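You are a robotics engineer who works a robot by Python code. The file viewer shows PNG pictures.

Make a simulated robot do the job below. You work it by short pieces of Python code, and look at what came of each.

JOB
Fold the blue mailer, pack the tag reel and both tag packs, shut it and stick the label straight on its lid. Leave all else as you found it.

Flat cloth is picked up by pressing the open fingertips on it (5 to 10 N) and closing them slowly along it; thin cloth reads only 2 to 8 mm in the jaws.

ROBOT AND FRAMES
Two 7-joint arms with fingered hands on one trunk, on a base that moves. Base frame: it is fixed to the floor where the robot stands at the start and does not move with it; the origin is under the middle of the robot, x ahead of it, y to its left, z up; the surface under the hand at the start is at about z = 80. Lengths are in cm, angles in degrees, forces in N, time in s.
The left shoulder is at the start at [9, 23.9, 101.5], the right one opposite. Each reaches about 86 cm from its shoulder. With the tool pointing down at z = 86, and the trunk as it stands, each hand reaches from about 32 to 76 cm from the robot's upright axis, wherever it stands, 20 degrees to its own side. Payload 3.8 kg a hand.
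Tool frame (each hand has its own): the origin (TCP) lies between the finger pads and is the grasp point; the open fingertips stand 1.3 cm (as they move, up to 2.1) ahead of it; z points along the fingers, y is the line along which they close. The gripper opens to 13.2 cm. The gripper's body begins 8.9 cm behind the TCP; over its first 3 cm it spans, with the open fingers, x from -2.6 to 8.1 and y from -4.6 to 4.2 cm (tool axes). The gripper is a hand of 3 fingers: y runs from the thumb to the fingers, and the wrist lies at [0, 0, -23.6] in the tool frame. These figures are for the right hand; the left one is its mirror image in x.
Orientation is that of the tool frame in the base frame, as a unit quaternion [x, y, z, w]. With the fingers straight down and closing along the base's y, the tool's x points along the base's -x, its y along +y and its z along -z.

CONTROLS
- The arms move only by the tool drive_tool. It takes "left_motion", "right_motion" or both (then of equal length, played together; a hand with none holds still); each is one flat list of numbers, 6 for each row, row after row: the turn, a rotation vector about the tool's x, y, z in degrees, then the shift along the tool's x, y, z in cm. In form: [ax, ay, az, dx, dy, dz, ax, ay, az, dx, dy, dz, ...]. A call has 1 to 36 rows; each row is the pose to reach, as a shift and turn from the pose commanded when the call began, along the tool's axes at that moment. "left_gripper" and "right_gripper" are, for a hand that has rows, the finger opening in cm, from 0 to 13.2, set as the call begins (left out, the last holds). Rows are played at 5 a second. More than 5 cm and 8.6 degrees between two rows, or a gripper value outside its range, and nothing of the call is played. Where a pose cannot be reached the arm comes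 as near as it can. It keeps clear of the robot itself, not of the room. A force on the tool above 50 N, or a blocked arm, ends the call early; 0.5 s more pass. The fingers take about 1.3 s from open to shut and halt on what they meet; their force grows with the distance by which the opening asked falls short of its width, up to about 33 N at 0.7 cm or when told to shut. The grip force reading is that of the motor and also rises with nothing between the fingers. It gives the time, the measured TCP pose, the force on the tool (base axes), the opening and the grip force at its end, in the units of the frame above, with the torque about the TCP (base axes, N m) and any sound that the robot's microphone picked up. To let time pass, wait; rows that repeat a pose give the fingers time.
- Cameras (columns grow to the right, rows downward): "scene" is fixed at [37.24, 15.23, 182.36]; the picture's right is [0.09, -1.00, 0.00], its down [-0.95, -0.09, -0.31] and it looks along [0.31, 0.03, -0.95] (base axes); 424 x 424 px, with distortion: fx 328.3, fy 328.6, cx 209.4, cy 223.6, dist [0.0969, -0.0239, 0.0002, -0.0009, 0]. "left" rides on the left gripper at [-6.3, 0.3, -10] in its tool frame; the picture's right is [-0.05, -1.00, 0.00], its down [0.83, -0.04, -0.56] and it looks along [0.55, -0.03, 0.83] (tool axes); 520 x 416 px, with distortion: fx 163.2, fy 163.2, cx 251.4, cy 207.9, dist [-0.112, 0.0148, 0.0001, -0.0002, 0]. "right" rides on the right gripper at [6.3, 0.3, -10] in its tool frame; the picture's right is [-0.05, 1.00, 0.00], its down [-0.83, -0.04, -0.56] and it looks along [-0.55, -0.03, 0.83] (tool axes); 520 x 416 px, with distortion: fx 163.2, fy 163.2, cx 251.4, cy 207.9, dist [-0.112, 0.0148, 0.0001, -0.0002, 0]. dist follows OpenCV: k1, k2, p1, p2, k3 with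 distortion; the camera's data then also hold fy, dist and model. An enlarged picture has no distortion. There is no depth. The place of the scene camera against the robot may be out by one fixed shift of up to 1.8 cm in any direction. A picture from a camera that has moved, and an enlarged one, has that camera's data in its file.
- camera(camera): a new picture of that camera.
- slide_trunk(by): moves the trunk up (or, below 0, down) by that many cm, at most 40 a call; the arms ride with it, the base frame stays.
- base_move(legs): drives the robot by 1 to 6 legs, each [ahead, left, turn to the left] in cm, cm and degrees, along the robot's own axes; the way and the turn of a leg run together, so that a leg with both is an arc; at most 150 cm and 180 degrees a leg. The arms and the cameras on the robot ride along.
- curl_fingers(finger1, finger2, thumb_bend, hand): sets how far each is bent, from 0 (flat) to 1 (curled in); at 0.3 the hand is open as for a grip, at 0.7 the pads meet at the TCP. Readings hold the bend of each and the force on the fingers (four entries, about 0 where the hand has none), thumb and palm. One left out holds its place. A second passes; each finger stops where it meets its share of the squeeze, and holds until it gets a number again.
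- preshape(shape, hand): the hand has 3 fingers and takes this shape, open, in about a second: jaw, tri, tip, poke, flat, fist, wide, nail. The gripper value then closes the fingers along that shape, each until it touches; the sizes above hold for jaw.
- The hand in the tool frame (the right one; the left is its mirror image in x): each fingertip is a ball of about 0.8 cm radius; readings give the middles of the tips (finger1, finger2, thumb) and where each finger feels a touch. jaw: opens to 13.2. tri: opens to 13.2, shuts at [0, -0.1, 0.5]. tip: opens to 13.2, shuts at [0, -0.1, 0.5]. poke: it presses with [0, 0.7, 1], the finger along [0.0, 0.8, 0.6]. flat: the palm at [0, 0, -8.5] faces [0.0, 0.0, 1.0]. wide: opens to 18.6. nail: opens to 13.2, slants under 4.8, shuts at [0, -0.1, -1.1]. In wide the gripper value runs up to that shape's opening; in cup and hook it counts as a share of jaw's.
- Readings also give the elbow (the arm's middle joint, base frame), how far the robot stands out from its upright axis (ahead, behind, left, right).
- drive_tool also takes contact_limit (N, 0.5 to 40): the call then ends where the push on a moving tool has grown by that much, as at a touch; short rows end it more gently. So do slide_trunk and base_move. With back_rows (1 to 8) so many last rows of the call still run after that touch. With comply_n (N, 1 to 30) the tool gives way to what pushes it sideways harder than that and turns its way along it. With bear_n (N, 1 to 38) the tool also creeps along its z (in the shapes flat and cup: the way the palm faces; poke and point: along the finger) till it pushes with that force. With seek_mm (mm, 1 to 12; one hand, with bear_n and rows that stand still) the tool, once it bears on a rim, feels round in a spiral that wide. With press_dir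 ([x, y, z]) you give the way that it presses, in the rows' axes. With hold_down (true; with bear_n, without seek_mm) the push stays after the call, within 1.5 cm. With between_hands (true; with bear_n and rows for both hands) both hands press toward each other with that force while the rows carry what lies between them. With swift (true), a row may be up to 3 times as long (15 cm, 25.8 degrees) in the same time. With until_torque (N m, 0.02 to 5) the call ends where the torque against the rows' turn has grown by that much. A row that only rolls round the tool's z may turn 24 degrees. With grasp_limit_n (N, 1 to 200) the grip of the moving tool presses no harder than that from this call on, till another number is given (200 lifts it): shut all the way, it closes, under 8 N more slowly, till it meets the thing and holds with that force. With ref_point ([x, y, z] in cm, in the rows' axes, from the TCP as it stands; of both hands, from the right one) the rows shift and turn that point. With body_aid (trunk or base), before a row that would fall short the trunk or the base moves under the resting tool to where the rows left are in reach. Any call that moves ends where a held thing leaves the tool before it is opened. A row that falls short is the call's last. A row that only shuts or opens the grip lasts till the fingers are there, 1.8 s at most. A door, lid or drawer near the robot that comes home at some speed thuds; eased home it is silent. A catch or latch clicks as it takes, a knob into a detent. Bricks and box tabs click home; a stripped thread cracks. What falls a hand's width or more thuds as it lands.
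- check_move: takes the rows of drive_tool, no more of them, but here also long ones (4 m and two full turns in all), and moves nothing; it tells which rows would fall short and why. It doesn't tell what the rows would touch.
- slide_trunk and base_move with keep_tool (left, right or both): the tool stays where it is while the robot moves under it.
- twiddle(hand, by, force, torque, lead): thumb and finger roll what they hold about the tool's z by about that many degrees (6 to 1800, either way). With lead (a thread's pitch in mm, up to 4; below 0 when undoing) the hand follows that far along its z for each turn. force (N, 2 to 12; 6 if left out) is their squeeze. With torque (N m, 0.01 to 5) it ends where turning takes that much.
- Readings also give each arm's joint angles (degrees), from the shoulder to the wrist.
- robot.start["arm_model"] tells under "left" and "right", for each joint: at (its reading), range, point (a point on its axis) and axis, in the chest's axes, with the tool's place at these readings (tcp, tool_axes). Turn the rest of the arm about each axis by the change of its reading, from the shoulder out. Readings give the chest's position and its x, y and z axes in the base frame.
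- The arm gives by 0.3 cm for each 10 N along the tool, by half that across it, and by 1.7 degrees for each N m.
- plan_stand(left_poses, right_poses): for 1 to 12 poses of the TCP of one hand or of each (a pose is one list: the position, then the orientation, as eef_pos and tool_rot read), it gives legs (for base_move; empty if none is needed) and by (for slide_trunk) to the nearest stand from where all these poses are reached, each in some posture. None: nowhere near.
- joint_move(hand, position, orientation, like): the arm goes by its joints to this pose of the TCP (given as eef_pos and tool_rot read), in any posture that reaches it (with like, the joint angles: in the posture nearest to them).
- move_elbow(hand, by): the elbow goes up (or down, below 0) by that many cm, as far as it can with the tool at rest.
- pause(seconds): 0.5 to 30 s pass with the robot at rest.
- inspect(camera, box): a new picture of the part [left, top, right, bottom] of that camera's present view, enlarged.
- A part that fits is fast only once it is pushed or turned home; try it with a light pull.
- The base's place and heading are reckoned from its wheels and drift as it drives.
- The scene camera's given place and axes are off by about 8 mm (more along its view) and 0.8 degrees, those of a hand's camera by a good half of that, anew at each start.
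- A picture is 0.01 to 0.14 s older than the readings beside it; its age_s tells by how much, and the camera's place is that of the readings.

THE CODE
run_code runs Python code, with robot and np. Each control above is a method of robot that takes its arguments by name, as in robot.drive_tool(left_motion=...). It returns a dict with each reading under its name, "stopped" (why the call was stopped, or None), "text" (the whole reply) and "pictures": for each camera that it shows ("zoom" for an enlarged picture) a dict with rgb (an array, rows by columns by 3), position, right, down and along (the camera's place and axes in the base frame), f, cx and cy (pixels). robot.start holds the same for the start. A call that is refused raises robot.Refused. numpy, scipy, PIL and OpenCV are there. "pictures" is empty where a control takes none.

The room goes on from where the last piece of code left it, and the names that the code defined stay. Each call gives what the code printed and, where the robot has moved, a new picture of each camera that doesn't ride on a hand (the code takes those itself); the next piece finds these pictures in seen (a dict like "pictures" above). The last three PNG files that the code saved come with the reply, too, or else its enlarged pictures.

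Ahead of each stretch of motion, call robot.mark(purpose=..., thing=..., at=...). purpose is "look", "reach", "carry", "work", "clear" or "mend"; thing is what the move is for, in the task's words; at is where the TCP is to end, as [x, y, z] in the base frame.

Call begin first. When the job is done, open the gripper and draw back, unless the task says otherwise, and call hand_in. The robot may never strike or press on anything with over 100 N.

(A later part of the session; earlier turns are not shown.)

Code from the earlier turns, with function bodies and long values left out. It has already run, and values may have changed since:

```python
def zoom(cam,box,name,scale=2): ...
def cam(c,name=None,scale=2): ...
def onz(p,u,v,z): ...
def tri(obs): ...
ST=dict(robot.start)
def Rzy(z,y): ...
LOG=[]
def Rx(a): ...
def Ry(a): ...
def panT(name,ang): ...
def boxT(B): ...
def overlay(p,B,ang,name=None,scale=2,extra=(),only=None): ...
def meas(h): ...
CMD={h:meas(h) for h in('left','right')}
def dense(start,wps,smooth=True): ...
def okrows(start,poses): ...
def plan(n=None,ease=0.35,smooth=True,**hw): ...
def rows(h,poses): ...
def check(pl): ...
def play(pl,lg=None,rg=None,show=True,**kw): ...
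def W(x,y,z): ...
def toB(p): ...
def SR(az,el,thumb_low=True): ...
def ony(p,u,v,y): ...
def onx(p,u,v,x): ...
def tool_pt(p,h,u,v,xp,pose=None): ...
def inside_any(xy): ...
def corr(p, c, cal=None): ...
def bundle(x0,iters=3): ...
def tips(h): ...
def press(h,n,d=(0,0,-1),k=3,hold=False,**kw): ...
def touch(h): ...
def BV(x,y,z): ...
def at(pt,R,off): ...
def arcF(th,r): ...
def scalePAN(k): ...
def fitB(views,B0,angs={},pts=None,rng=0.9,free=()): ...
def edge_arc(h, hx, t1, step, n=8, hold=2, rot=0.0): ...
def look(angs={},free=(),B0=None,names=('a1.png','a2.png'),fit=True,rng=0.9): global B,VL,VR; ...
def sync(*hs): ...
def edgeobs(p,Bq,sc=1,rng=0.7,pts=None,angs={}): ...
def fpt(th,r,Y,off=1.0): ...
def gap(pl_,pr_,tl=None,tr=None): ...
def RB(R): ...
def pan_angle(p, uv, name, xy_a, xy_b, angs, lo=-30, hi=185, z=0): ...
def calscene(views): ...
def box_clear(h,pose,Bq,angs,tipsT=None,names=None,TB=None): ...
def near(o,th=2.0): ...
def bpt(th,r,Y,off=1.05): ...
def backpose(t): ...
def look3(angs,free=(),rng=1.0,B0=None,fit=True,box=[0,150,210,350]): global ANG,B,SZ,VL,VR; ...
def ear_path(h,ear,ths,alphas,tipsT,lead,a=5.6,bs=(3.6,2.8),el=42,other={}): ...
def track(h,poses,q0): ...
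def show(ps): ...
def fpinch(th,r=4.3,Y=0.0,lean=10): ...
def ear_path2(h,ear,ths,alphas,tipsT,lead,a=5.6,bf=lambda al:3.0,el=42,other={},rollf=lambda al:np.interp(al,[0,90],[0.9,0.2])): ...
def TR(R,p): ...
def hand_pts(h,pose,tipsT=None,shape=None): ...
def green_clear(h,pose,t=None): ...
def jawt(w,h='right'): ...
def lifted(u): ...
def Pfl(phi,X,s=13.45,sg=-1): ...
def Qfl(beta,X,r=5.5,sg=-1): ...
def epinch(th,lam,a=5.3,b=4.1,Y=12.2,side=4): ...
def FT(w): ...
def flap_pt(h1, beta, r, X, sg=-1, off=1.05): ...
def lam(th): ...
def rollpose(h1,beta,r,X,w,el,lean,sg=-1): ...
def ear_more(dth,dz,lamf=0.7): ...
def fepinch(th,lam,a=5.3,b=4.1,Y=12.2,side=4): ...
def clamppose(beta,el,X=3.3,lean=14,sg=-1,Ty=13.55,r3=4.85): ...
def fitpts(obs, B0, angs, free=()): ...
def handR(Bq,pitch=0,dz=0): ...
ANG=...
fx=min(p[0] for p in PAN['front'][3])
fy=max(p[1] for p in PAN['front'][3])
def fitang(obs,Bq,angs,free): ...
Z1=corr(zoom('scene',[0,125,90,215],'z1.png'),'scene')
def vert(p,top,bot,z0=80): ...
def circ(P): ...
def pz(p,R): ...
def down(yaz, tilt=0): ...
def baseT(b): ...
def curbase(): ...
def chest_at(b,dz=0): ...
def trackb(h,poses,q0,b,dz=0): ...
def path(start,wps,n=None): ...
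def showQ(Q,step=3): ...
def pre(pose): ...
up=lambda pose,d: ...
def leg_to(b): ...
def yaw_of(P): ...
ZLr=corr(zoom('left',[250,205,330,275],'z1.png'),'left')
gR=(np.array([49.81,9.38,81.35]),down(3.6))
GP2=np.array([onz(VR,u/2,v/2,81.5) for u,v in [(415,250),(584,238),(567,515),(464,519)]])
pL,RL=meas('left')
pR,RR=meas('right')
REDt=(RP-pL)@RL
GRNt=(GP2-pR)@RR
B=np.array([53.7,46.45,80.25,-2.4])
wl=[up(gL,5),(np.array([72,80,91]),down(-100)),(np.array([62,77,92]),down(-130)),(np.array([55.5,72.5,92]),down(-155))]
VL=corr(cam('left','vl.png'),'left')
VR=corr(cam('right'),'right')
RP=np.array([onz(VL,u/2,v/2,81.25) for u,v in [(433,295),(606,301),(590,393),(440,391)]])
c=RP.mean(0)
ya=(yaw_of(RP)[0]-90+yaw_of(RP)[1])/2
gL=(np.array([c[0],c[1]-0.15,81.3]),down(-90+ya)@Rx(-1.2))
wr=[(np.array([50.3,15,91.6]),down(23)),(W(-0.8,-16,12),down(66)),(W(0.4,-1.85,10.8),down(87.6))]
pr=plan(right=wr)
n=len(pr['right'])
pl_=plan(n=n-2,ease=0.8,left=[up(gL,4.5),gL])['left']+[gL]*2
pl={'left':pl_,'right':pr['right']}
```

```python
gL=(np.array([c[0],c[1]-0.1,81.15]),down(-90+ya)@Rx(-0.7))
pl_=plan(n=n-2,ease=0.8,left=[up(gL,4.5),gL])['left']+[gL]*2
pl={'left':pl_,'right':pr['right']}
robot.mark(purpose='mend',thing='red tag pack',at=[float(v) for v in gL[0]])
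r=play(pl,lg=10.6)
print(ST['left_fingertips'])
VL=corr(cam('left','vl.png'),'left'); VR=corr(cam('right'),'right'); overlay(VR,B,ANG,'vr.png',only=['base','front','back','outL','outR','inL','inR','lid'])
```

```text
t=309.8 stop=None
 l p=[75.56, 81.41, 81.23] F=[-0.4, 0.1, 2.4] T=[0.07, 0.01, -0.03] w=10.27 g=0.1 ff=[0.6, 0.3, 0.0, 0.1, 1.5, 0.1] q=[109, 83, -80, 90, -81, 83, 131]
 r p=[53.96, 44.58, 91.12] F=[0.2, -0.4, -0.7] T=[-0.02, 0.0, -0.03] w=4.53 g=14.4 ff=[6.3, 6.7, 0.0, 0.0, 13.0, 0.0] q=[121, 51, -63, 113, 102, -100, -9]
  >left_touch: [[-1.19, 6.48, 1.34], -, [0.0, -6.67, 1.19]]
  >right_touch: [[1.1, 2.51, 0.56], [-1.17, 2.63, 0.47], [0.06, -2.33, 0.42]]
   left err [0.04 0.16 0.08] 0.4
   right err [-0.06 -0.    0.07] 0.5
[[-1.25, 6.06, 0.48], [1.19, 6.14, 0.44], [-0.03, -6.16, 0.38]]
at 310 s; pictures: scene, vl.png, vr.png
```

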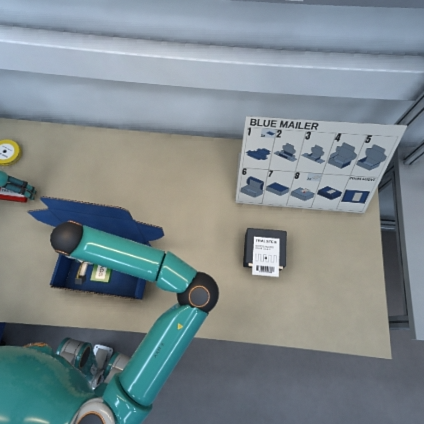

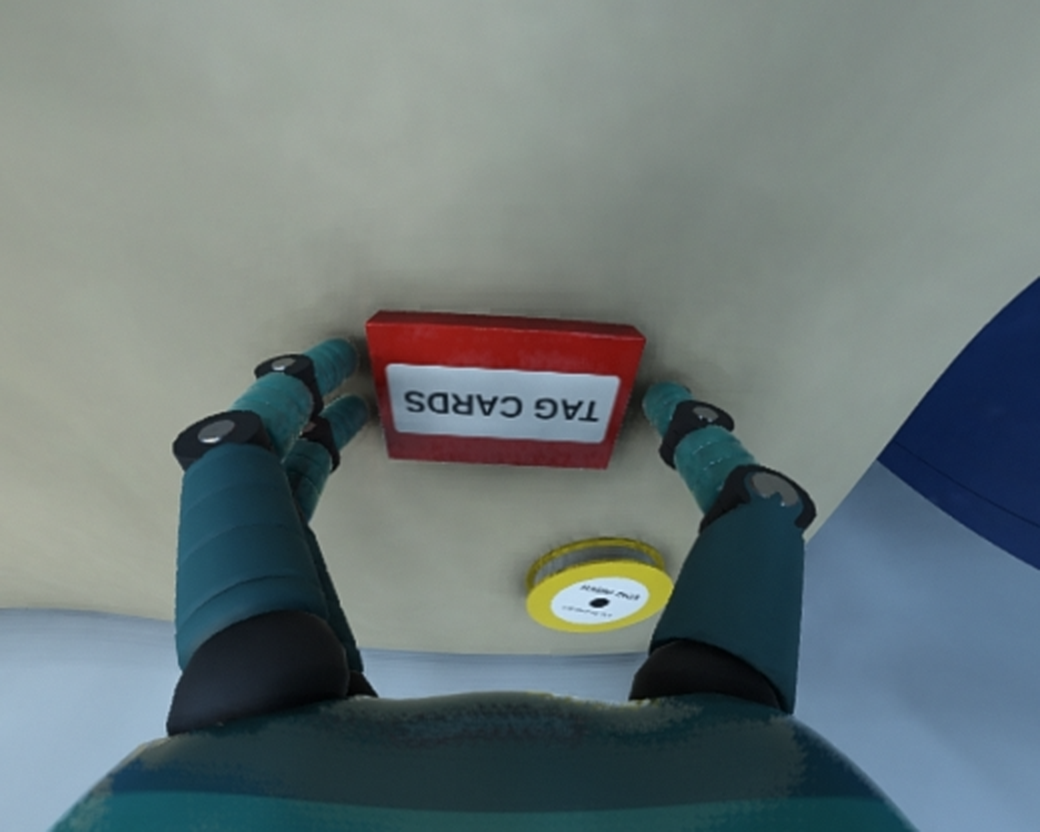

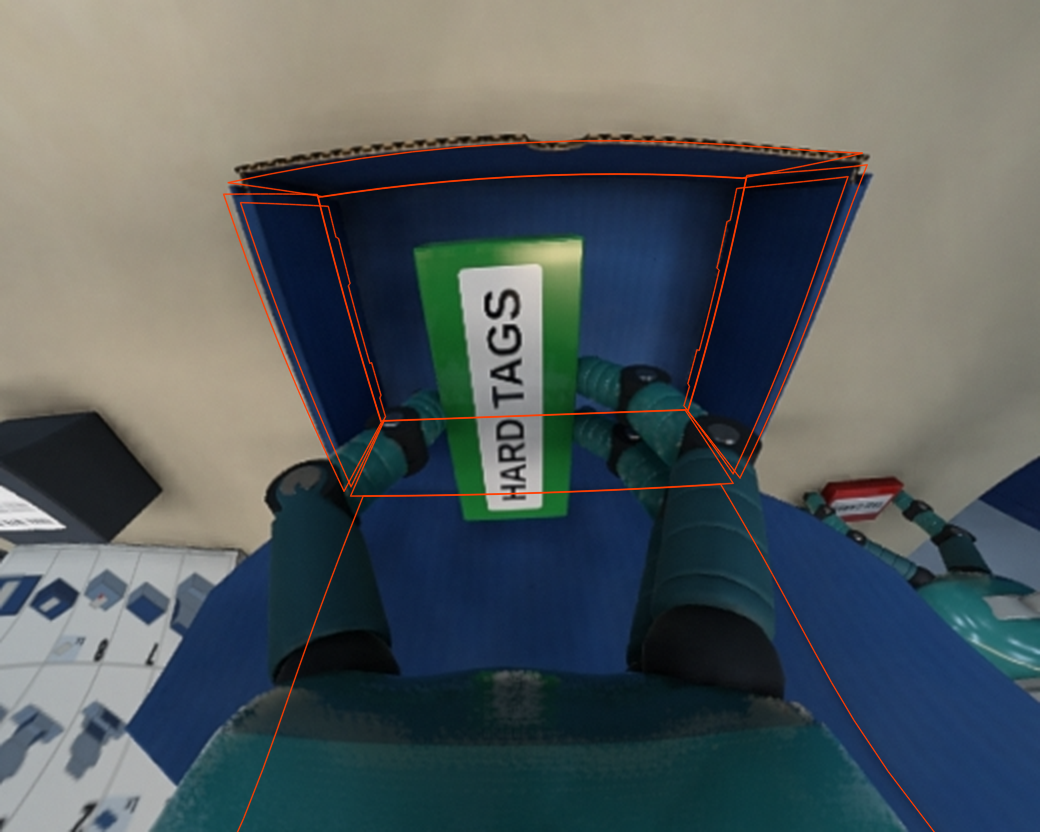

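```python
ob=[(VR,236,170,'front',(fx,-fy,-0.12)),(VR,868,157,'front',(fx,fy,-0.12)),(VR,229,187,'outR',(-8.032,-19.849,-0.12)),(VR,873,175,'outL',(-8.032,19.849,-0.12))]
Br,_a=fitpts(ob,B,ANG,('front',))
B=np.array([Br[0],Br[1],80.25,-2.6]); print(B)
pg=(W(0.55,-1.9,1.42),down(90+B[3]))
pl={'right':plan(n=6,ease=0.8,right=[up(pg,5),pg])['right'],'left':[CMD['left']]*6}
print(near(box_clear('right',pg,B,ANG),2))
robot.mark(purpose='carry',thing='green tag pack',at=[float(v) for v in pg[0]])
r=play(pl,lg=0,grasp_limit_n=12)
print(ST['left_fingertips'])
VL=corr(cam('left','vl.png'),'left'); VR=corr(cam('right'),'right'); overlay(VR,B,ANG,'vr.png',only=['base','front','back','outL','outR','inL','inR','lid'])
```

```text
ptfit [53.8  46.72 80.25 -3.53] {'front': 85.4} [0.06 0.06 0.04 0.05]
[53.8  46.72 80.25 -2.6 ]
{'base': (-0.0, 12), 'table': (0.2, 12)}
t=311.4 stop=None
 l p=[75.59, 81.22, 81.3] F=[-0.2, 1.1, 3.7] T=[-0.04, -0.01, 0.02] w=8.34 g=12.0 ff=[6.6, 6.6, 0.1, 0.0, 11.4, 0.0] q=[109, 83, -80, 90, -81, 82, 131]
 r p=[54.25, 44.8, 81.84] F=[0.2, 0.9, -0.8] T=[0.03, 0.03, 0.0] w=4.48 g=12.1 ff=[5.8, 5.9, 0.1, 0.0, 11.6, 0.1] q=[111, 49, -69, 116, 91, -93, -9]
  >left_touch: [[-1.23, 4.55, 0.68], [1.1, 4.5, 0.75], [-0.02, -4.79, 0.52]]
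  >right_touch: [[1.09, 2.58, 0.49], [-1.2, 2.51, 0.49], [-0.03, -2.47, 0.39]]
   right err [-0.01 -0.    0.17] 0.5
   left err [ 0.07 -0.03  0.15] 0.3
[[-1.18, 4.91, 0.52], [1.2, 4.88, 0.51], [0.05, -5.29, 0.37]]
at 311 s; pictures: scene, vl.png, vr.png
```

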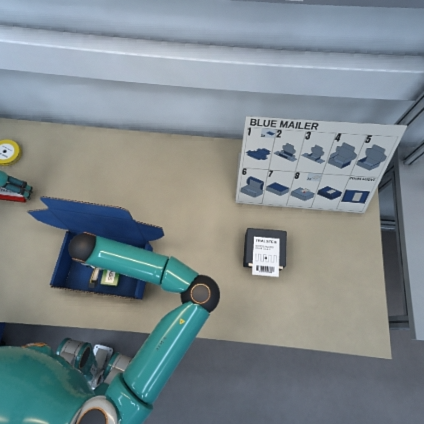

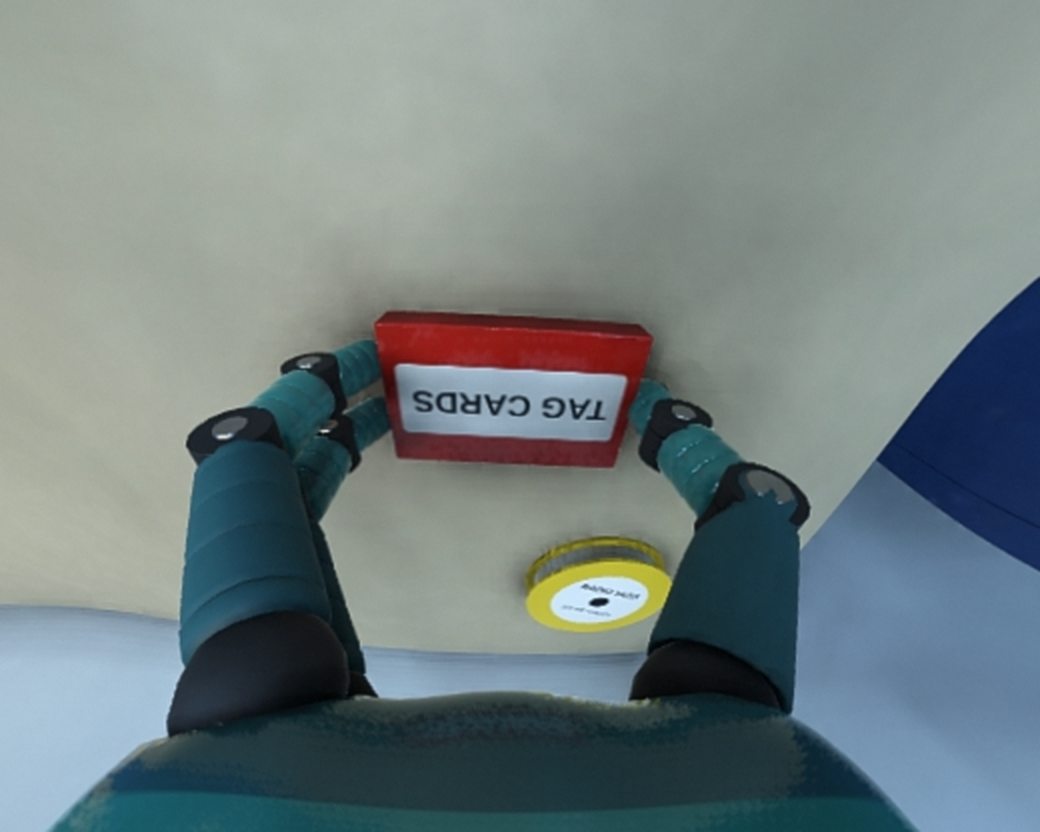

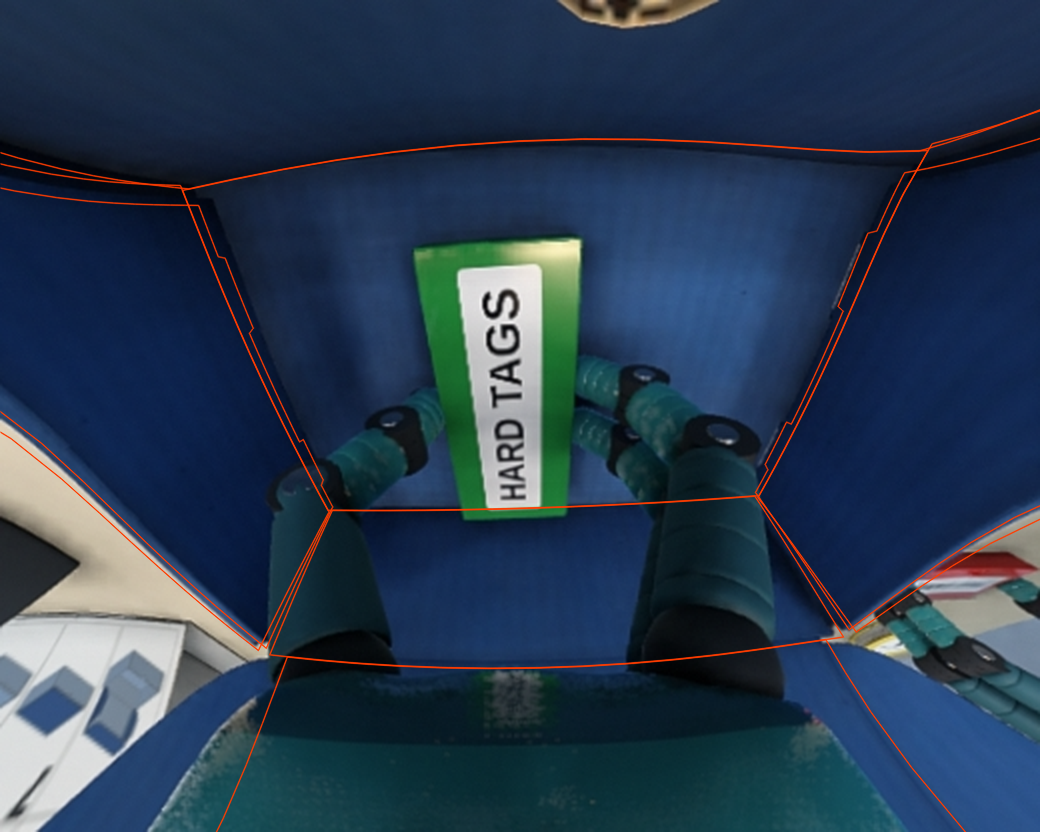

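```python
def lidT(angs=None,Bq=None,name='lid'): return boxT(B if Bq is None else Bq)@panT(name,ANG if angs is None else angs)
SL=30.8228  # tuck hinge in the blank
def tuckpinch(th,r=3.6,Y=-9.2,angs=None,az=0):
    a=dict(ANG if angs is None else angs); a['tuck']=th; T=lidT(a,name='tuck')
    p=(T@np.array([SL+r,Y,0,1.]))[:3]; Rt=T[:3,:3]
    R=Rzy(Rt[:,1],-Rt[:,2])   # fingers on the outer face
    return at(p,R,[0,0,0.45])
ANG.update(back=85.3,lid=0,tuck=0)
tp0=tuckpinch(0); print(toB(tp0[0]),tp0[1].round(2))
preT=(tp0[0]+BV(0,-9,0.5),tp0[1])
cur=up(CMD['right'],-0.0)
wr=[up(cur,8.5),(W(0,-9,15),RB(Rx(22))@cur[1]),(W(2.5,-19,22),RB(Ry(25)@Rx(58))@cur[1]),preT]
P=path(cur,wr); print(len(P))
showQ(trackb('right',P+path(preT,[tp0]+[tuckpinch(t) for t in (30,60,95)]),ST['right_joint angles'],curbase()),3)
for b in P: print(toB(b[0]),near(box_clear('right',b,B,ANG,jawt(6)),2.5))
```

```text
[10.06 -9.65 26.45] [[ 0.08  1.    0.05]
 [-0.   -0.05  1.  ]
 [ 1.   -0.08  0.  ]]
21
0 [116  50 -66 114  97 -96  -9] 0.01 [ 46.  16. 107.]
3 [112  66 -53 117 110 -92 -20] 0.02 [ 40.   9. 108.]
6 [100  80 -43 105 129 -90 -38] 0.01 [ 32.   4. 107.]
9 [ 93  81 -40  86 146 -97 -45] 0.01 [ 31.   4. 105.]
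12 [ 93  78 -42  78 157 -98 -32] 0.01 [ 32.   4. 104.]
15 [ 93  77 -44  74 164 -95 -14] 0.01 [ 33.   4. 104.]
18 [ 86  73 -34  73 164 -89   8] 0.01 [ 33.   5. 101.]
21 [ 83  70 -31  82 162 -73  23] 0.02 [34.  5. 99.]
24 [ 81  67 -28  88 158 -68  12] 0.01 [34.  6. 97.]
27 [ 76  66 -21  92 154 -68  -6] 0.01 [33.  6. 95.]
30 [ 71  63 -15  95 149 -69 -25] 0.01 [33.  6. 93.]
33 [ 68  59 -10  96 144 -71 -45] 0.01 [33.  7. 91.]
35 [ 66  56  -7  96 141 -73 -58] 0.01 [33.  8. 89.]
[ 0.55 -1.9   6.4 ] {}
[ 0.55 -1.9   9.97] {}
[ 0.38 -3.38 12.09] {}
[ 0.09 -6.42 13.67] {}
[ 0.01 -9.12 15.09] {}
[  0.21 -11.32  16.51] {}
[  0.57 -13.61  17.89] {}
[  1.05 -15.77  19.19] {}
[  1.58 -17.55  20.35] {}
[  2.11 -18.7   21.35] {}
[  2.59 -19.    22.14] {}
[  3.09 -18.97  22.85] {}
[  3.65 -18.95  23.55] {}
[  4.27 -18.92  24.21] {}
[  4.95 -18.89  24.83] {}
[  5.68 -18.85  25.4 ] {}
[  6.46 -18.82  25.9 ] {}
[  7.29 -18.78  26.31] {}
[  8.16 -18.74  26.64] {}
[  9.09 -18.7   26.85] {}
[ 10.06 -18.65  26.95] {}
at 311 s; pictures: none, as the robot has not moved
```

```python
low=up(CMD['right'],-0.15)
wr=[up(cur,8.5),(W(0,-9,15),RB(Rx(22))@cur[1]),(W(2.5,-19,22),RB(Ry(25)@Rx(56))@cur[1]),(preT[0]+BV(0,-1,0),preT[1])]
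Pr=[low,low]+path(low,wr,23)
gL=CMD['left']
hl=(W(0.4,-7.3,10.8),down(180+B[3]))
wl=[up(gL,5),(np.array([72,80,91]),down(-100)),(np.array([62,77,92]),down(-128)),(np.array([54.8,68,92]),down(-160)),(W(0.2,6,11.5),down(-178)),hl]
s0=up(gL,1.6); sv=CMD['left']; CMD['left']=s0; Pl=[up(gL,0.4),up(gL,0.9),s0]+plan(n=22,ease=0.3,left=wl)['left']; CMD['left']=sv
pl={'left':Pl,'right':Pr}; print(len(Pl),len(Pr),okrows(CMD['left'],Pl),okrows(CMD['right'],Pr)); check(pl)
for a,b in zip(Pl,Pr): print(toB(a[0]),toB(b[0]),near(box_clear('left',a,B,ANG),2),near(box_clear('right',b,B,ANG,jawt(6)),2), gap(a,b,None,jawt(6))[0])
showQ(trackb('left',Pl,ST['left_joint angles'],curbase()),4)
```

```text
25 25 True True
check: 25 rows; every row is in reach
left fingertips at the last pose, as now bent (base frame): [[48.9, 41.1, 90.6], [48.8, 38.7, 90.6], [59.0, 39.4, 90.7]]
right fingertips at the last pose, as now bent (base frame): [[66.0, 27.1, 108.3], [65.8, 27.1, 105.9], [59.7, 27.3, 107.6]]
[20.13 35.48  1.3 ] [ 0.55 -1.9   1.27] {'table': (0.2, 0)} {'base': (-0.1, 0), 'table': (0.1, 0)} 29.4
[20.13 35.48  1.8 ] [ 0.55 -1.9   1.27] {'table': (0.7, 0)} {'base': (-0.1, 0), 'table': (0.1, 0)} 29.4
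[20.13 35.48  2.5 ] [ 0.55 -1.9   5.86] {'table': (1.4, 0)} {} 29.5
[20.13 35.48  5.01] [ 0.55 -1.9   9.38] {} {} 29.7
[19.66 35.28  7.6 ] [ 0.46 -2.67 11.51] {} {} 30.2
[17.67 34.46 10.17] [ 0.2  -5.13 13.07] {} {} 31.2
[15.68 33.71 10.95] [ 0.   -7.95 14.39] {} {} 32.8
[13.58 33.07 11.29] [  0.07 -10.04  15.71] {} {} 33.7
[11.33 32.42 11.53] [  0.33 -12.12  17.04] {} {} 34.4
[ 9.1  31.69 11.69] [  0.72 -14.21  18.32] {} {} 35.5
[ 7.1  30.78 11.75] [  1.19 -16.12  19.52] {} {} 36.8
[ 5.3  29.57 11.75] [  1.69 -17.68  20.6 ] {} {} 37.8
[ 3.47 27.98 11.75] [  2.19 -18.71  21.5 ] {} {} 38.1
[ 1.82 26.04 11.75] [  2.64 -19.05  22.21] {} {} 36.8
[ 0.6  23.83 11.75] [  3.11 -19.2   22.87] {} {} 34.9
[ 0.04 21.42 11.75] [  3.63 -19.32  23.51] {} {} 32.8
[-0.02 18.46 11.73] [  4.19 -19.43  24.12] {} {} 30.2
[ 0.02 14.78 11.68] [  4.78 -19.52  24.7 ] {} {} 27.0
[ 0.11 10.87 11.61] [  5.42 -19.59  25.24] {'dustL': (1.9, 32)} {} 23.7
[ 0.18  7.15 11.53] [  6.1  -19.64  25.72] {'lid': (1.8, 32)} {} 20.6
[ 0.23  3.84 11.43] [  6.82 -19.68  26.14] {'lid': (1.7, 32)} {} 18.2
[ 0.27  0.74 11.3 ] [  7.57 -19.7   26.48] {'lid': (1.7, 32)} {} 15.1
[ 0.32 -2.17 11.14] [  8.37 -19.7   26.73] {'lid': (1.6, 32)} {} 12.3
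[ 0.36 -4.86 10.97] [  9.19 -19.68  26.9 ] {'lid': (1.6, 32)} {} 10.0
[ 0.4 -7.3 10.8] [ 10.06 -19.65  26.95] {'lid': (1.5, 32)} {} 8.1
0 [109  83 -80  90 -81  82 131] 0.0 [ 52. 100. 108.]
4 [115  85 -78  90 -78  91 130] 0.0 [ 52. 100. 110.]
8 [119  92 -74 110 -74  94 123] 0.01 [ 48. 102. 112.]
12 [121  93 -71 127 -70  93 115] 0.0 [ 48. 102. 113.]
16 [125  76 -69 129 -69  93 110] 0.01 [ 54.  95. 113.]
20 [129  48 -72 111 -74  93 106] 0.01 [ 59.  80. 113.]
24 [133  28 -75  89 -76  93 100] 0.01 [ 57.  69. 113.]
at 311 s; pictures: scene
```

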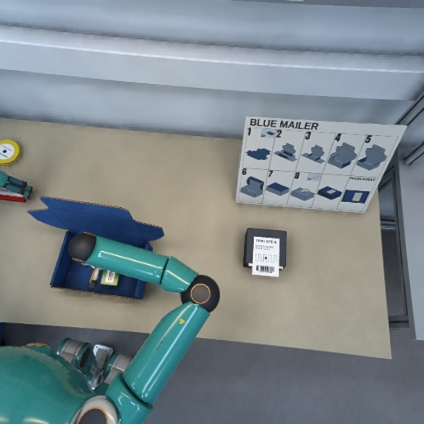

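```python
hl=(W(0.0,-7.3,10.8),down(180+B[3]))
wl=[up(gL,5),(np.array([72,80,91]),down(-100)),(np.array([62,77,92]),down(-128)),(np.array([54.4,68,92]),down(-160)),(W(-0.5,6,11.5),down(-178)),hl]
sv=CMD['left']; CMD['left']=s0; Pl=[up(gL,0.4),up(gL,0.9),s0]+plan(n=22,ease=0.3,left=wl)['left']; CMD['left']=sv
robot.mark(purpose='carry',thing='red tag pack',at=[float(v) for v in W(0,-7.5,1.3)])
r=play({'left':Pl,'right':Pr},rg=6.0)
print(ST['left_elbow'],ST['right_elbow'])
VL=corr(cam('left'),'left'); VR=corr(cam('right'),'right'); overlay(VR,B,ANG,'vr.png',only=['base','front','back','outL','outR','lid','tuck','dustR','dustL']); overlay(VL,B,ANG,'vl.png',only=['base','front','back','outL','outR','inL','inR','lid'])
```

```text
t=317.0 stop=None
 l p=[53.37, 39.76, 91.18] F=[-0.8, 0.3, -0.5] T=[0.0, -0.01, -0.03] w=8.18 g=12.3 ff=[5.5, 5.7, 0.0, 0.0, 11.3, 0.0] q=[133, 29, -74, 90, -76, 93, 101]
 r p=[62.84, 26.79, 107.27] F=[0.0, -0.6, -0.2] T=[0.05, 0.0, 0.0] w=5.92 g=0.1 ff=[0.0, 0.0, 0.1, 0.0, 0.1, 0.0] q=[80, 67, -18, 72, 156, -87, 27]
  >left_touch: [[-1.28, 4.22, 0.48], [1.19, 4.2, 0.48], [0.05, -4.82, 0.45]]
   left err [-0.1   0.33  0.13] 0.4
   right err [-0.11  0.15  0.07] 0.3
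[57.73, 68.98, 112.12] [34.06, 5.35, 96.9]
at 317 s; pictures: scene, vr.png, vl.png
```

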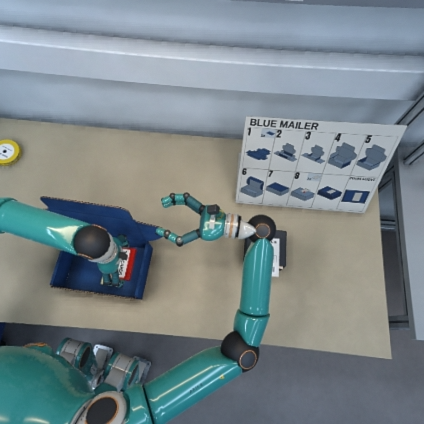

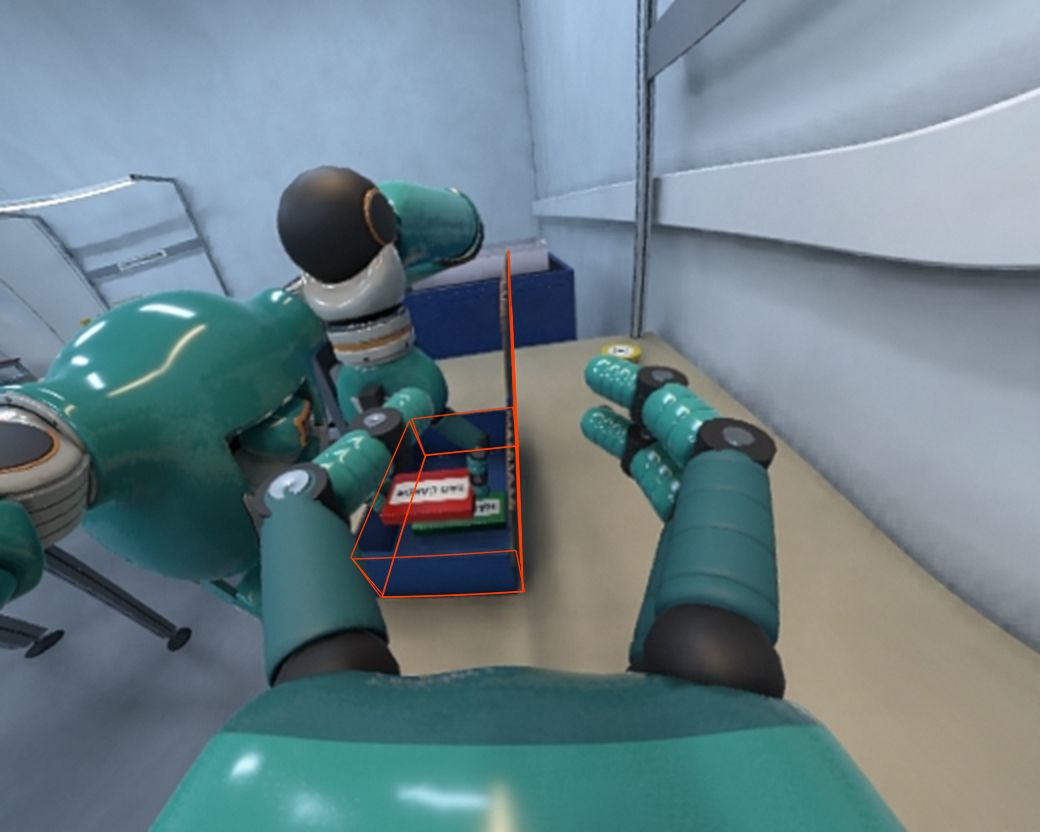

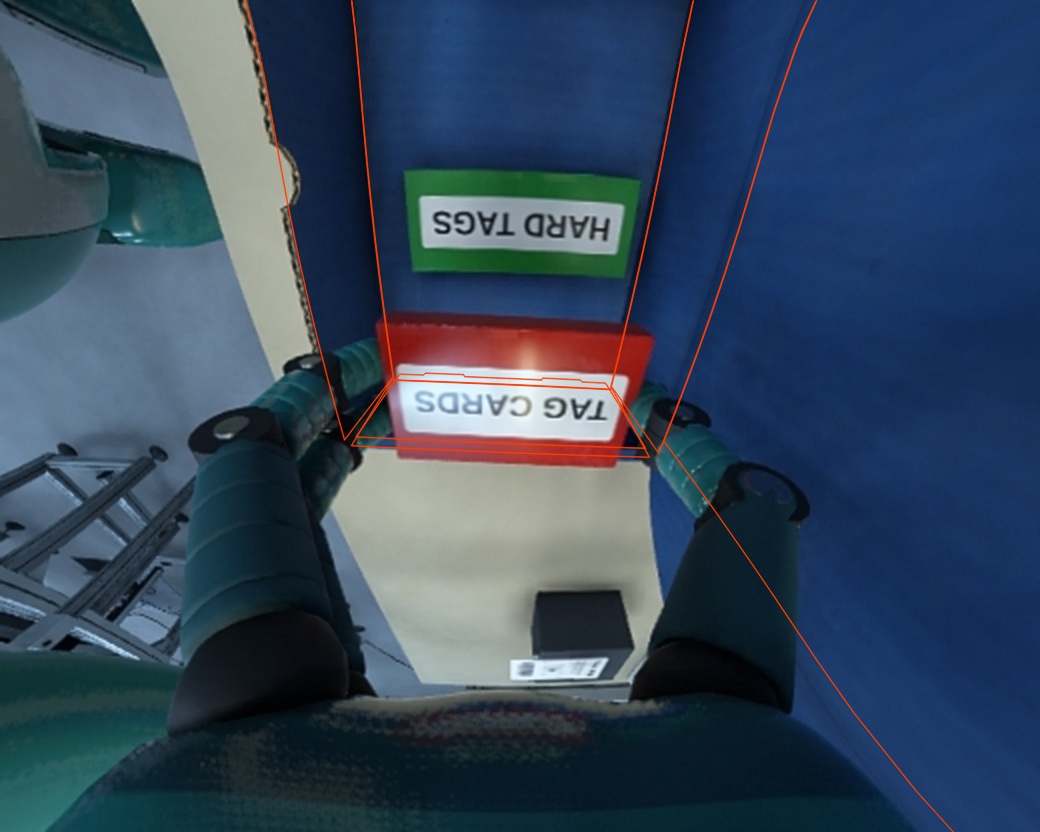

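```python
G=np.array([toB(onz(VL,u/2,v/2,81.75)) for u,v in [(404,171),(641,181),(624,277),(413,271)]]); print(G)
pL,RL=meas('left')
RPt=np.array([onz(VL,u/2,v/2,pL[2]-0.05) for u,v in [(375,323),(655,338),(615,466),(398,458)]]); print(np.array([toB(x) for x in RPt]),toB(pL),((RPt-pL)@RL).mean(0))
print('wall top',[toB(onz(VL,u/2,v/2,87.9)) for u,v in [(380,448),(635,459)]],'front top',[toB(onz(VL,u/2,v/2,87.7)) for u,v in [(243,10),(268,120),(290,250),(310,345)]])
print('floor back edge',[toB(onz(VL,u/2,v/2,80.25)) for u,v in [(684,10),(660,140),(630,285)]])
ZZ=zoom('left',[150,180,350,260],'z1.png')
```

```text
[[-5.44  0.32  1.5 ]
 [ 6.48  0.53  1.5 ]
 [ 6.58 -4.29  1.5 ]
 [-5.32 -4.59  1.5 ]]
[[ -4.24  -4.52  10.88]
 [  4.65  -4.57  10.88]
 [  4.64 -10.07  10.88]
 [ -4.23 -10.08  10.88]] [-0.11 -6.98 10.93] [ 0.33 -0.32  0.05]
wall top [array([ -6.38, -12.34,   7.65]), array([  7.26, -12.43,   7.65])] front top [array([-8.53,  4.26,  7.45]), array([-8.5 ,  1.55,  7.45]), array([-8.64, -2.75,  7.45]), array([-8.78, -6.74,  7.45])]
floor back edge [array([7.6 , 8.12, 0.  ]), array([7.64, 2.73, 0.  ]), array([ 7.61, -4.98,  0.  ])]
at 317 s; pictures: z1.png
```

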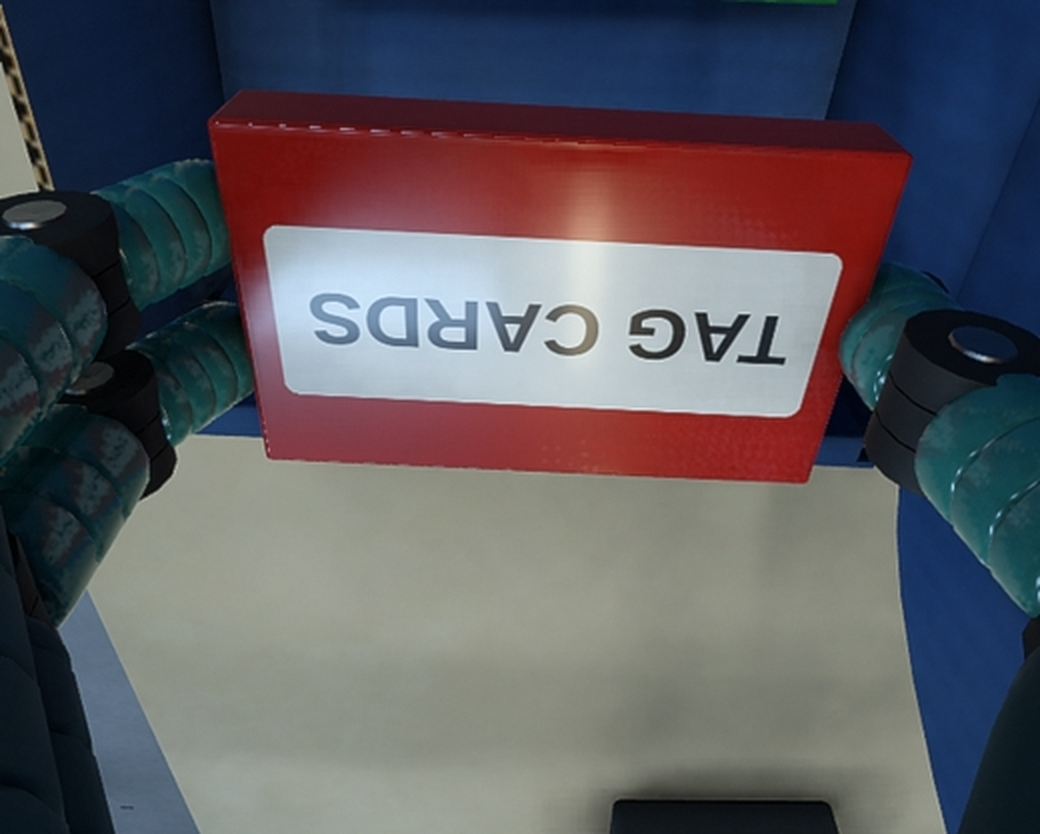

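```python
sync('left')
pr_=(W(-0.3,-7.35,1.36),down(180+B[3]+1.0))
pl=plan(n=6,ease=0.85,left=[up(pr_,7),up(pr_,3),pr_])
print(near(box_clear('left',pr_,B,ANG,jawt(9.8,'left')),2))
r=play(pl)
VL=corr(cam('left','vl.png'),'left')
```

```text
{'base': (-0.0, 0), 'front': (1.0, 0), 'back': (1.4, 32), 'rollR': (1.8, 21), 'inR': (1.7, 20), 'table': (0.2, 0)}
t=318.5 stop=None
 l p=[53.17, 39.35, 81.69] F=[0.3, 0.2, 5.9] T=[0.05, 0.34, -0.05] w=8.17 g=11.7 ff=[9.0, 8.7, 0.0, 0.0, 12.0, 0.0] q=[125, 26, -80, 93, -85, 86, 103]
 r p=[62.79, 26.79, 107.27] F=[-1.0, 0.3, 0.8] T=[0.01, 0.03, 0.01] w=5.92 g=0.0 ff=[0.0, 0.0, 0.1, 0.0, 0.0, 0.0] q=[80, 67, -18, 72, 156, -88, 27]
  >left_touch: [[-1.23, 4.44, 0.81], [1.15, 4.52, 0.8], [0.06, -4.84, 0.22]]
   left err [ 0.   -0.05  0.08] 0.5
at 318 s; pictures: scene, vl.png
```

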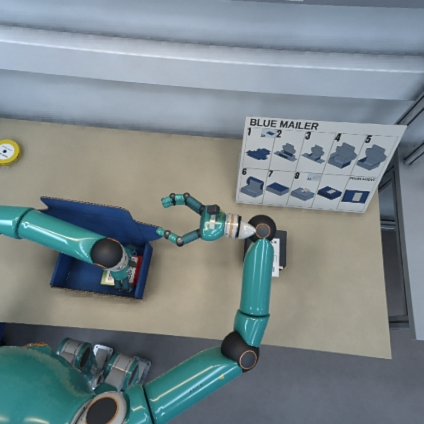

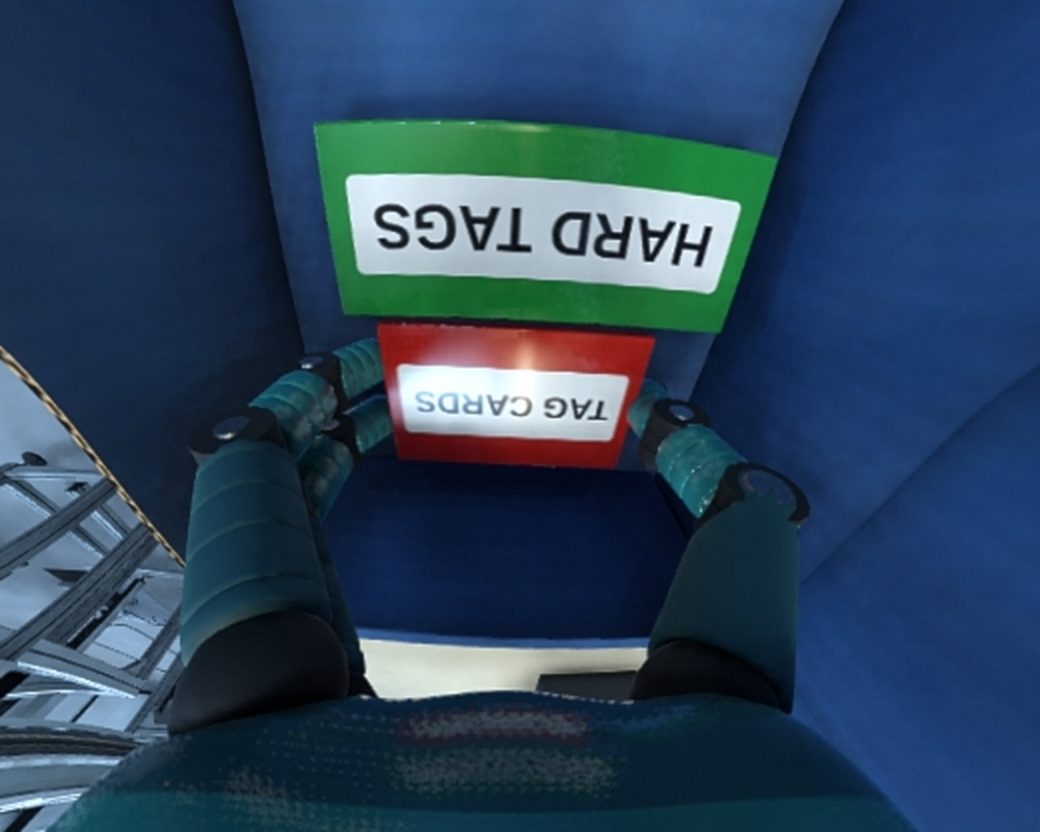

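```python
REEL=np.array([89.9,87.5,81.2])
for t in (0,3,5,7,9):
    R=down(-83,t); g=(REEL+[0,0,0.1],R)
    P=[up(CMD['left'],10),(W(-0.5,20,12),down(-160)),(np.array([62,78,92]),down(-125)),up(g,7),g]
    r=robot.check_move(left_motion=rows('left',P)); print(t,r['text'][:420].replace('\n',' | '))
```

```text
0 left hand would fall short: row 4, 5 (row 4: the arm is stretched; short by 1.3 cm and 2.0 degrees; the last pose is in reach with the trunk moved by -5.0 cm; with body_aid the robot looks for a place from which the rows are in reach) | left fingertips at the last pose, as now bent (base frame): [[89.4, 82.5, 81.0], [91.8, 82.8, 81.0], [89.4, 92.6, 81.2]]
3 every row is in reach | left fingertips at the last pose, as now bent (base frame): [[89.4, 82.5, 81.0], [91.8, 82.8, 81.1], [89.4, 92.6, 81.2]]
5 every row is in reach | left fingertips at the last pose, as now bent (base frame): [[89.5, 82.5, 80.9], [91.8, 82.8, 81.1], [89.4, 92.7, 81.2]]
7 every row is in reach | left fingertips at the last pose, as now bent (base frame): [[89.5, 82.5, 80.9], [91.8, 82.8, 81.2], [89.5, 92.7, 81.2]]
9 every row is in reach | left fingertips at the last pose, as now bent (base frame): [[89.5, 82.5, 80.8], [91.9, 82.8, 81.2], [89.5, 92.7, 81.2]]
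at 318 s; pictures: scene
```

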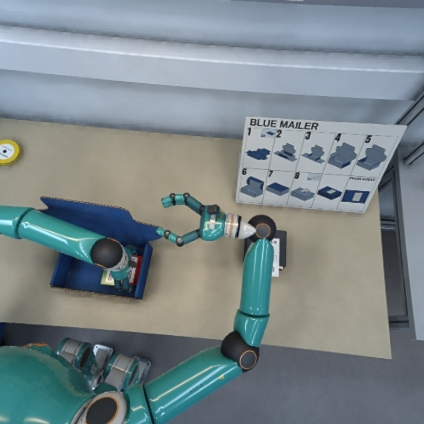

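```python
gRl=(REEL+[0,0,0.08],down(-83,4.5)@Rx(-0.7))
cur=CMD['left']
wl=[up(cur,8.6),(W(-0.6,2,11.5),down(-178)),(np.array([53.8,68,92]),down(-150)),(np.array([63,79,91.5]),down(-118)),(np.array([78,85,89.5]),down(-95,3)),up(gRl,5)]
P=[up(cur,0.25)]; sv=CMD['left']; CMD['left']=P[0]; P+=plan(ease=0.3,left=wl)['left']; CMD['left']=sv
pl={'left':P}; check(pl)
print([ (i,near(box_clear('left',a,B,ANG,jawt(9.6,'left')),1.2)) for i,a in enumerate(P) if near(box_clear('left',a,B,ANG,jawt(9.6,'left')),1.2)])
robot.mark(purpose='reach',thing='tag reel',at=[float(v) for v in gRl[0]])
r=play(pl,lg=9.7)
VL=corr(cam('left','vl.png'),'left'); SZ=corr(zoom('scene',[30,190,170,330],'z1.png'),'scene')
```

```text
check: 23 rows; every row is in reach
left fingertips at the last pose, as now bent (base frame): [[89.4, 82.5, 86.0], [91.8, 82.7, 86.2], [89.4, 92.6, 86.1]]
[(0, {'base': (0.2, 0), 'front': (1.1, 0), 'table': (0.5, 0)})]
t=323.5 stop=None
 l p=[89.8, 87.37, 86.37] F=[-0.8, -0.5, 0.3] T=[-0.03, -0.03, 0.0] w=9.63 g=0.1 ff=[0.0, 0.1, 0.0, 0.0, 0.0, 0.0] q=[116, 61, -78, 31, -85, 90, 105]
 r p=[62.82, 26.75, 107.24] F=[0.3, -1.0, 0.6] T=[-0.01, -0.02, 0.0] w=5.92 g=0.1 ff=[0.1, 0.0, 0.1, 0.1, 0.0, 0.1] q=[80, 67, -18, 72, 156, -87, 27]
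   left err [-0.1  -0.13  0.09] 0.3
at 323 s; pictures: scene, vl.png, z1.png
```

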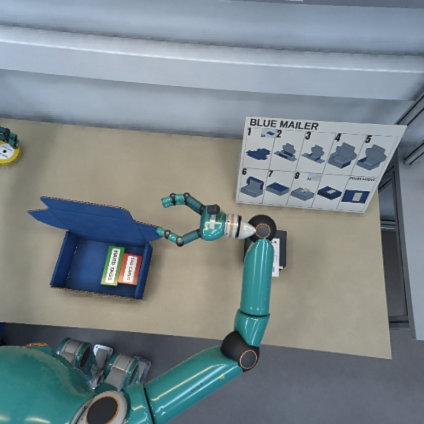

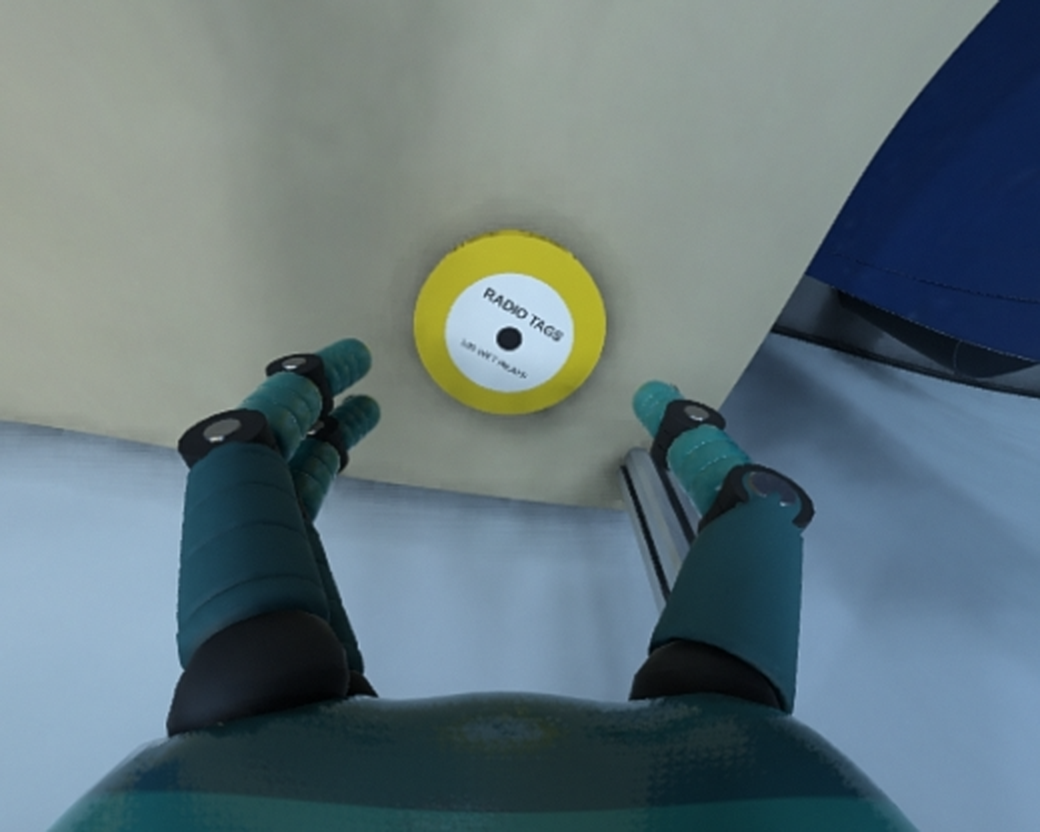

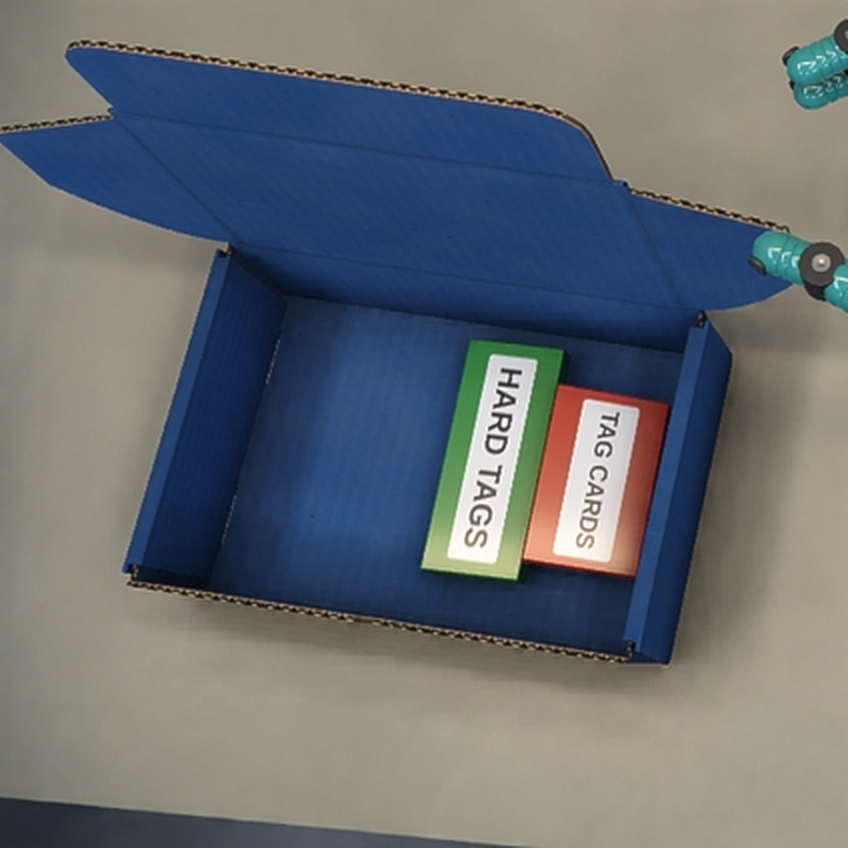

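```python
P=np.array([onz(VL,u/2,v/2,81.45) for u,v in [(414,323),(430,277),(470,243),(510,234),(570,256),(600,296),(607,330),(585,382),(545,408),(505,414),(455,398),(425,364)]]); cc,rr_=circ(P); print(cc,rr_,onz(VL,509/2,338.5/2,81.45))
sync('left')
R=down(-83,4.5)@Rx(-0.7)
ctr=np.array([cc[0],cc[1],80.8]); gRl=at(ctr,R,[0,0.05,0.48]); print(gRl[0])
pl=plan(n=4,ease=0.8,left=[gRl])
r=play(pl,lg=10.9); print(ST['left_fingertips'])
```

```text
[89.7  87.53] 4.488223083134089 [89.7  87.48 81.45]
[89.65 87.58 81.28]
t=324.7 stop=None
 l p=[89.96, 87.48, 81.46] F=[0.1, 0.1, 0.6] T=[-0.02, 0.01, -0.02] w=10.59 g=0.0 ff=[0.1, 0.0, 0.1, 0.0, 0.0, 0.1] q=[111, 62, -78, 35, -84, 85, 107]
 r p=[62.81, 26.77, 107.25] F=[-0.4, 0.1, -0.3] T=[0.04, 0.01, -0.03] w=5.92 g=0.1 ff=[0.1, 0.1, 0.1, 0.1, 0.0, 0.0] q=[80, 67, -18, 72, 156, -87, 27]
   left err [ 0.31 -0.1   0.18] 0.2
[[-1.15, 6.23, 0.55], [1.18, 6.11, 0.5], [0.0, -6.26, 0.45]]
at 325 s; pictures: scene
```

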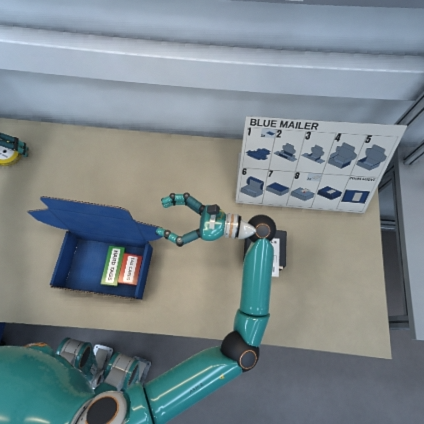

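```python
sync('left'); g2=(gRl[0]+[0,0,-0.1],gRl[1])
r=play({'left':[g2]*5},lg=0,grasp_limit_n=12); print(ST['left_fingertips'])
VL=corr(cam('left','vl.png'),'left')
```

```text
t=326.1 stop=None
 l p=[89.58, 87.5, 81.46] F=[0.3, 0.0, 4.0] T=[0.03, 0.05, 0.06] w=8.68 g=0.1 ff=[1.8, 1.2, 0.1, 0.0, 3.0, 0.0] q=[111, 63, -78, 37, -84, 84, 108]
 r p=[62.84, 26.7, 107.38] F=[0.9, 1.2, -0.1] T=[0.03, -0.03, 0.01] w=5.92 g=0.0 ff=[0.1, 0.0, 0.0, 0.0, 0.0, 0.1] q=[80, 67, -18, 72, 156, -87, 27]
  >left_touch: [[-1.59, 5.47, 1.38], [1.03, 4.24, 0.46], [-0.22, -5.43, 0.86]]
   left err [-0.07 -0.08  0.28] 0.3
[[-1.28, 5.1, 0.58], [1.23, 4.81, 0.47], [-0.07, -5.4, 0.43]]
at 326 s; pictures: scene, vl.png
```

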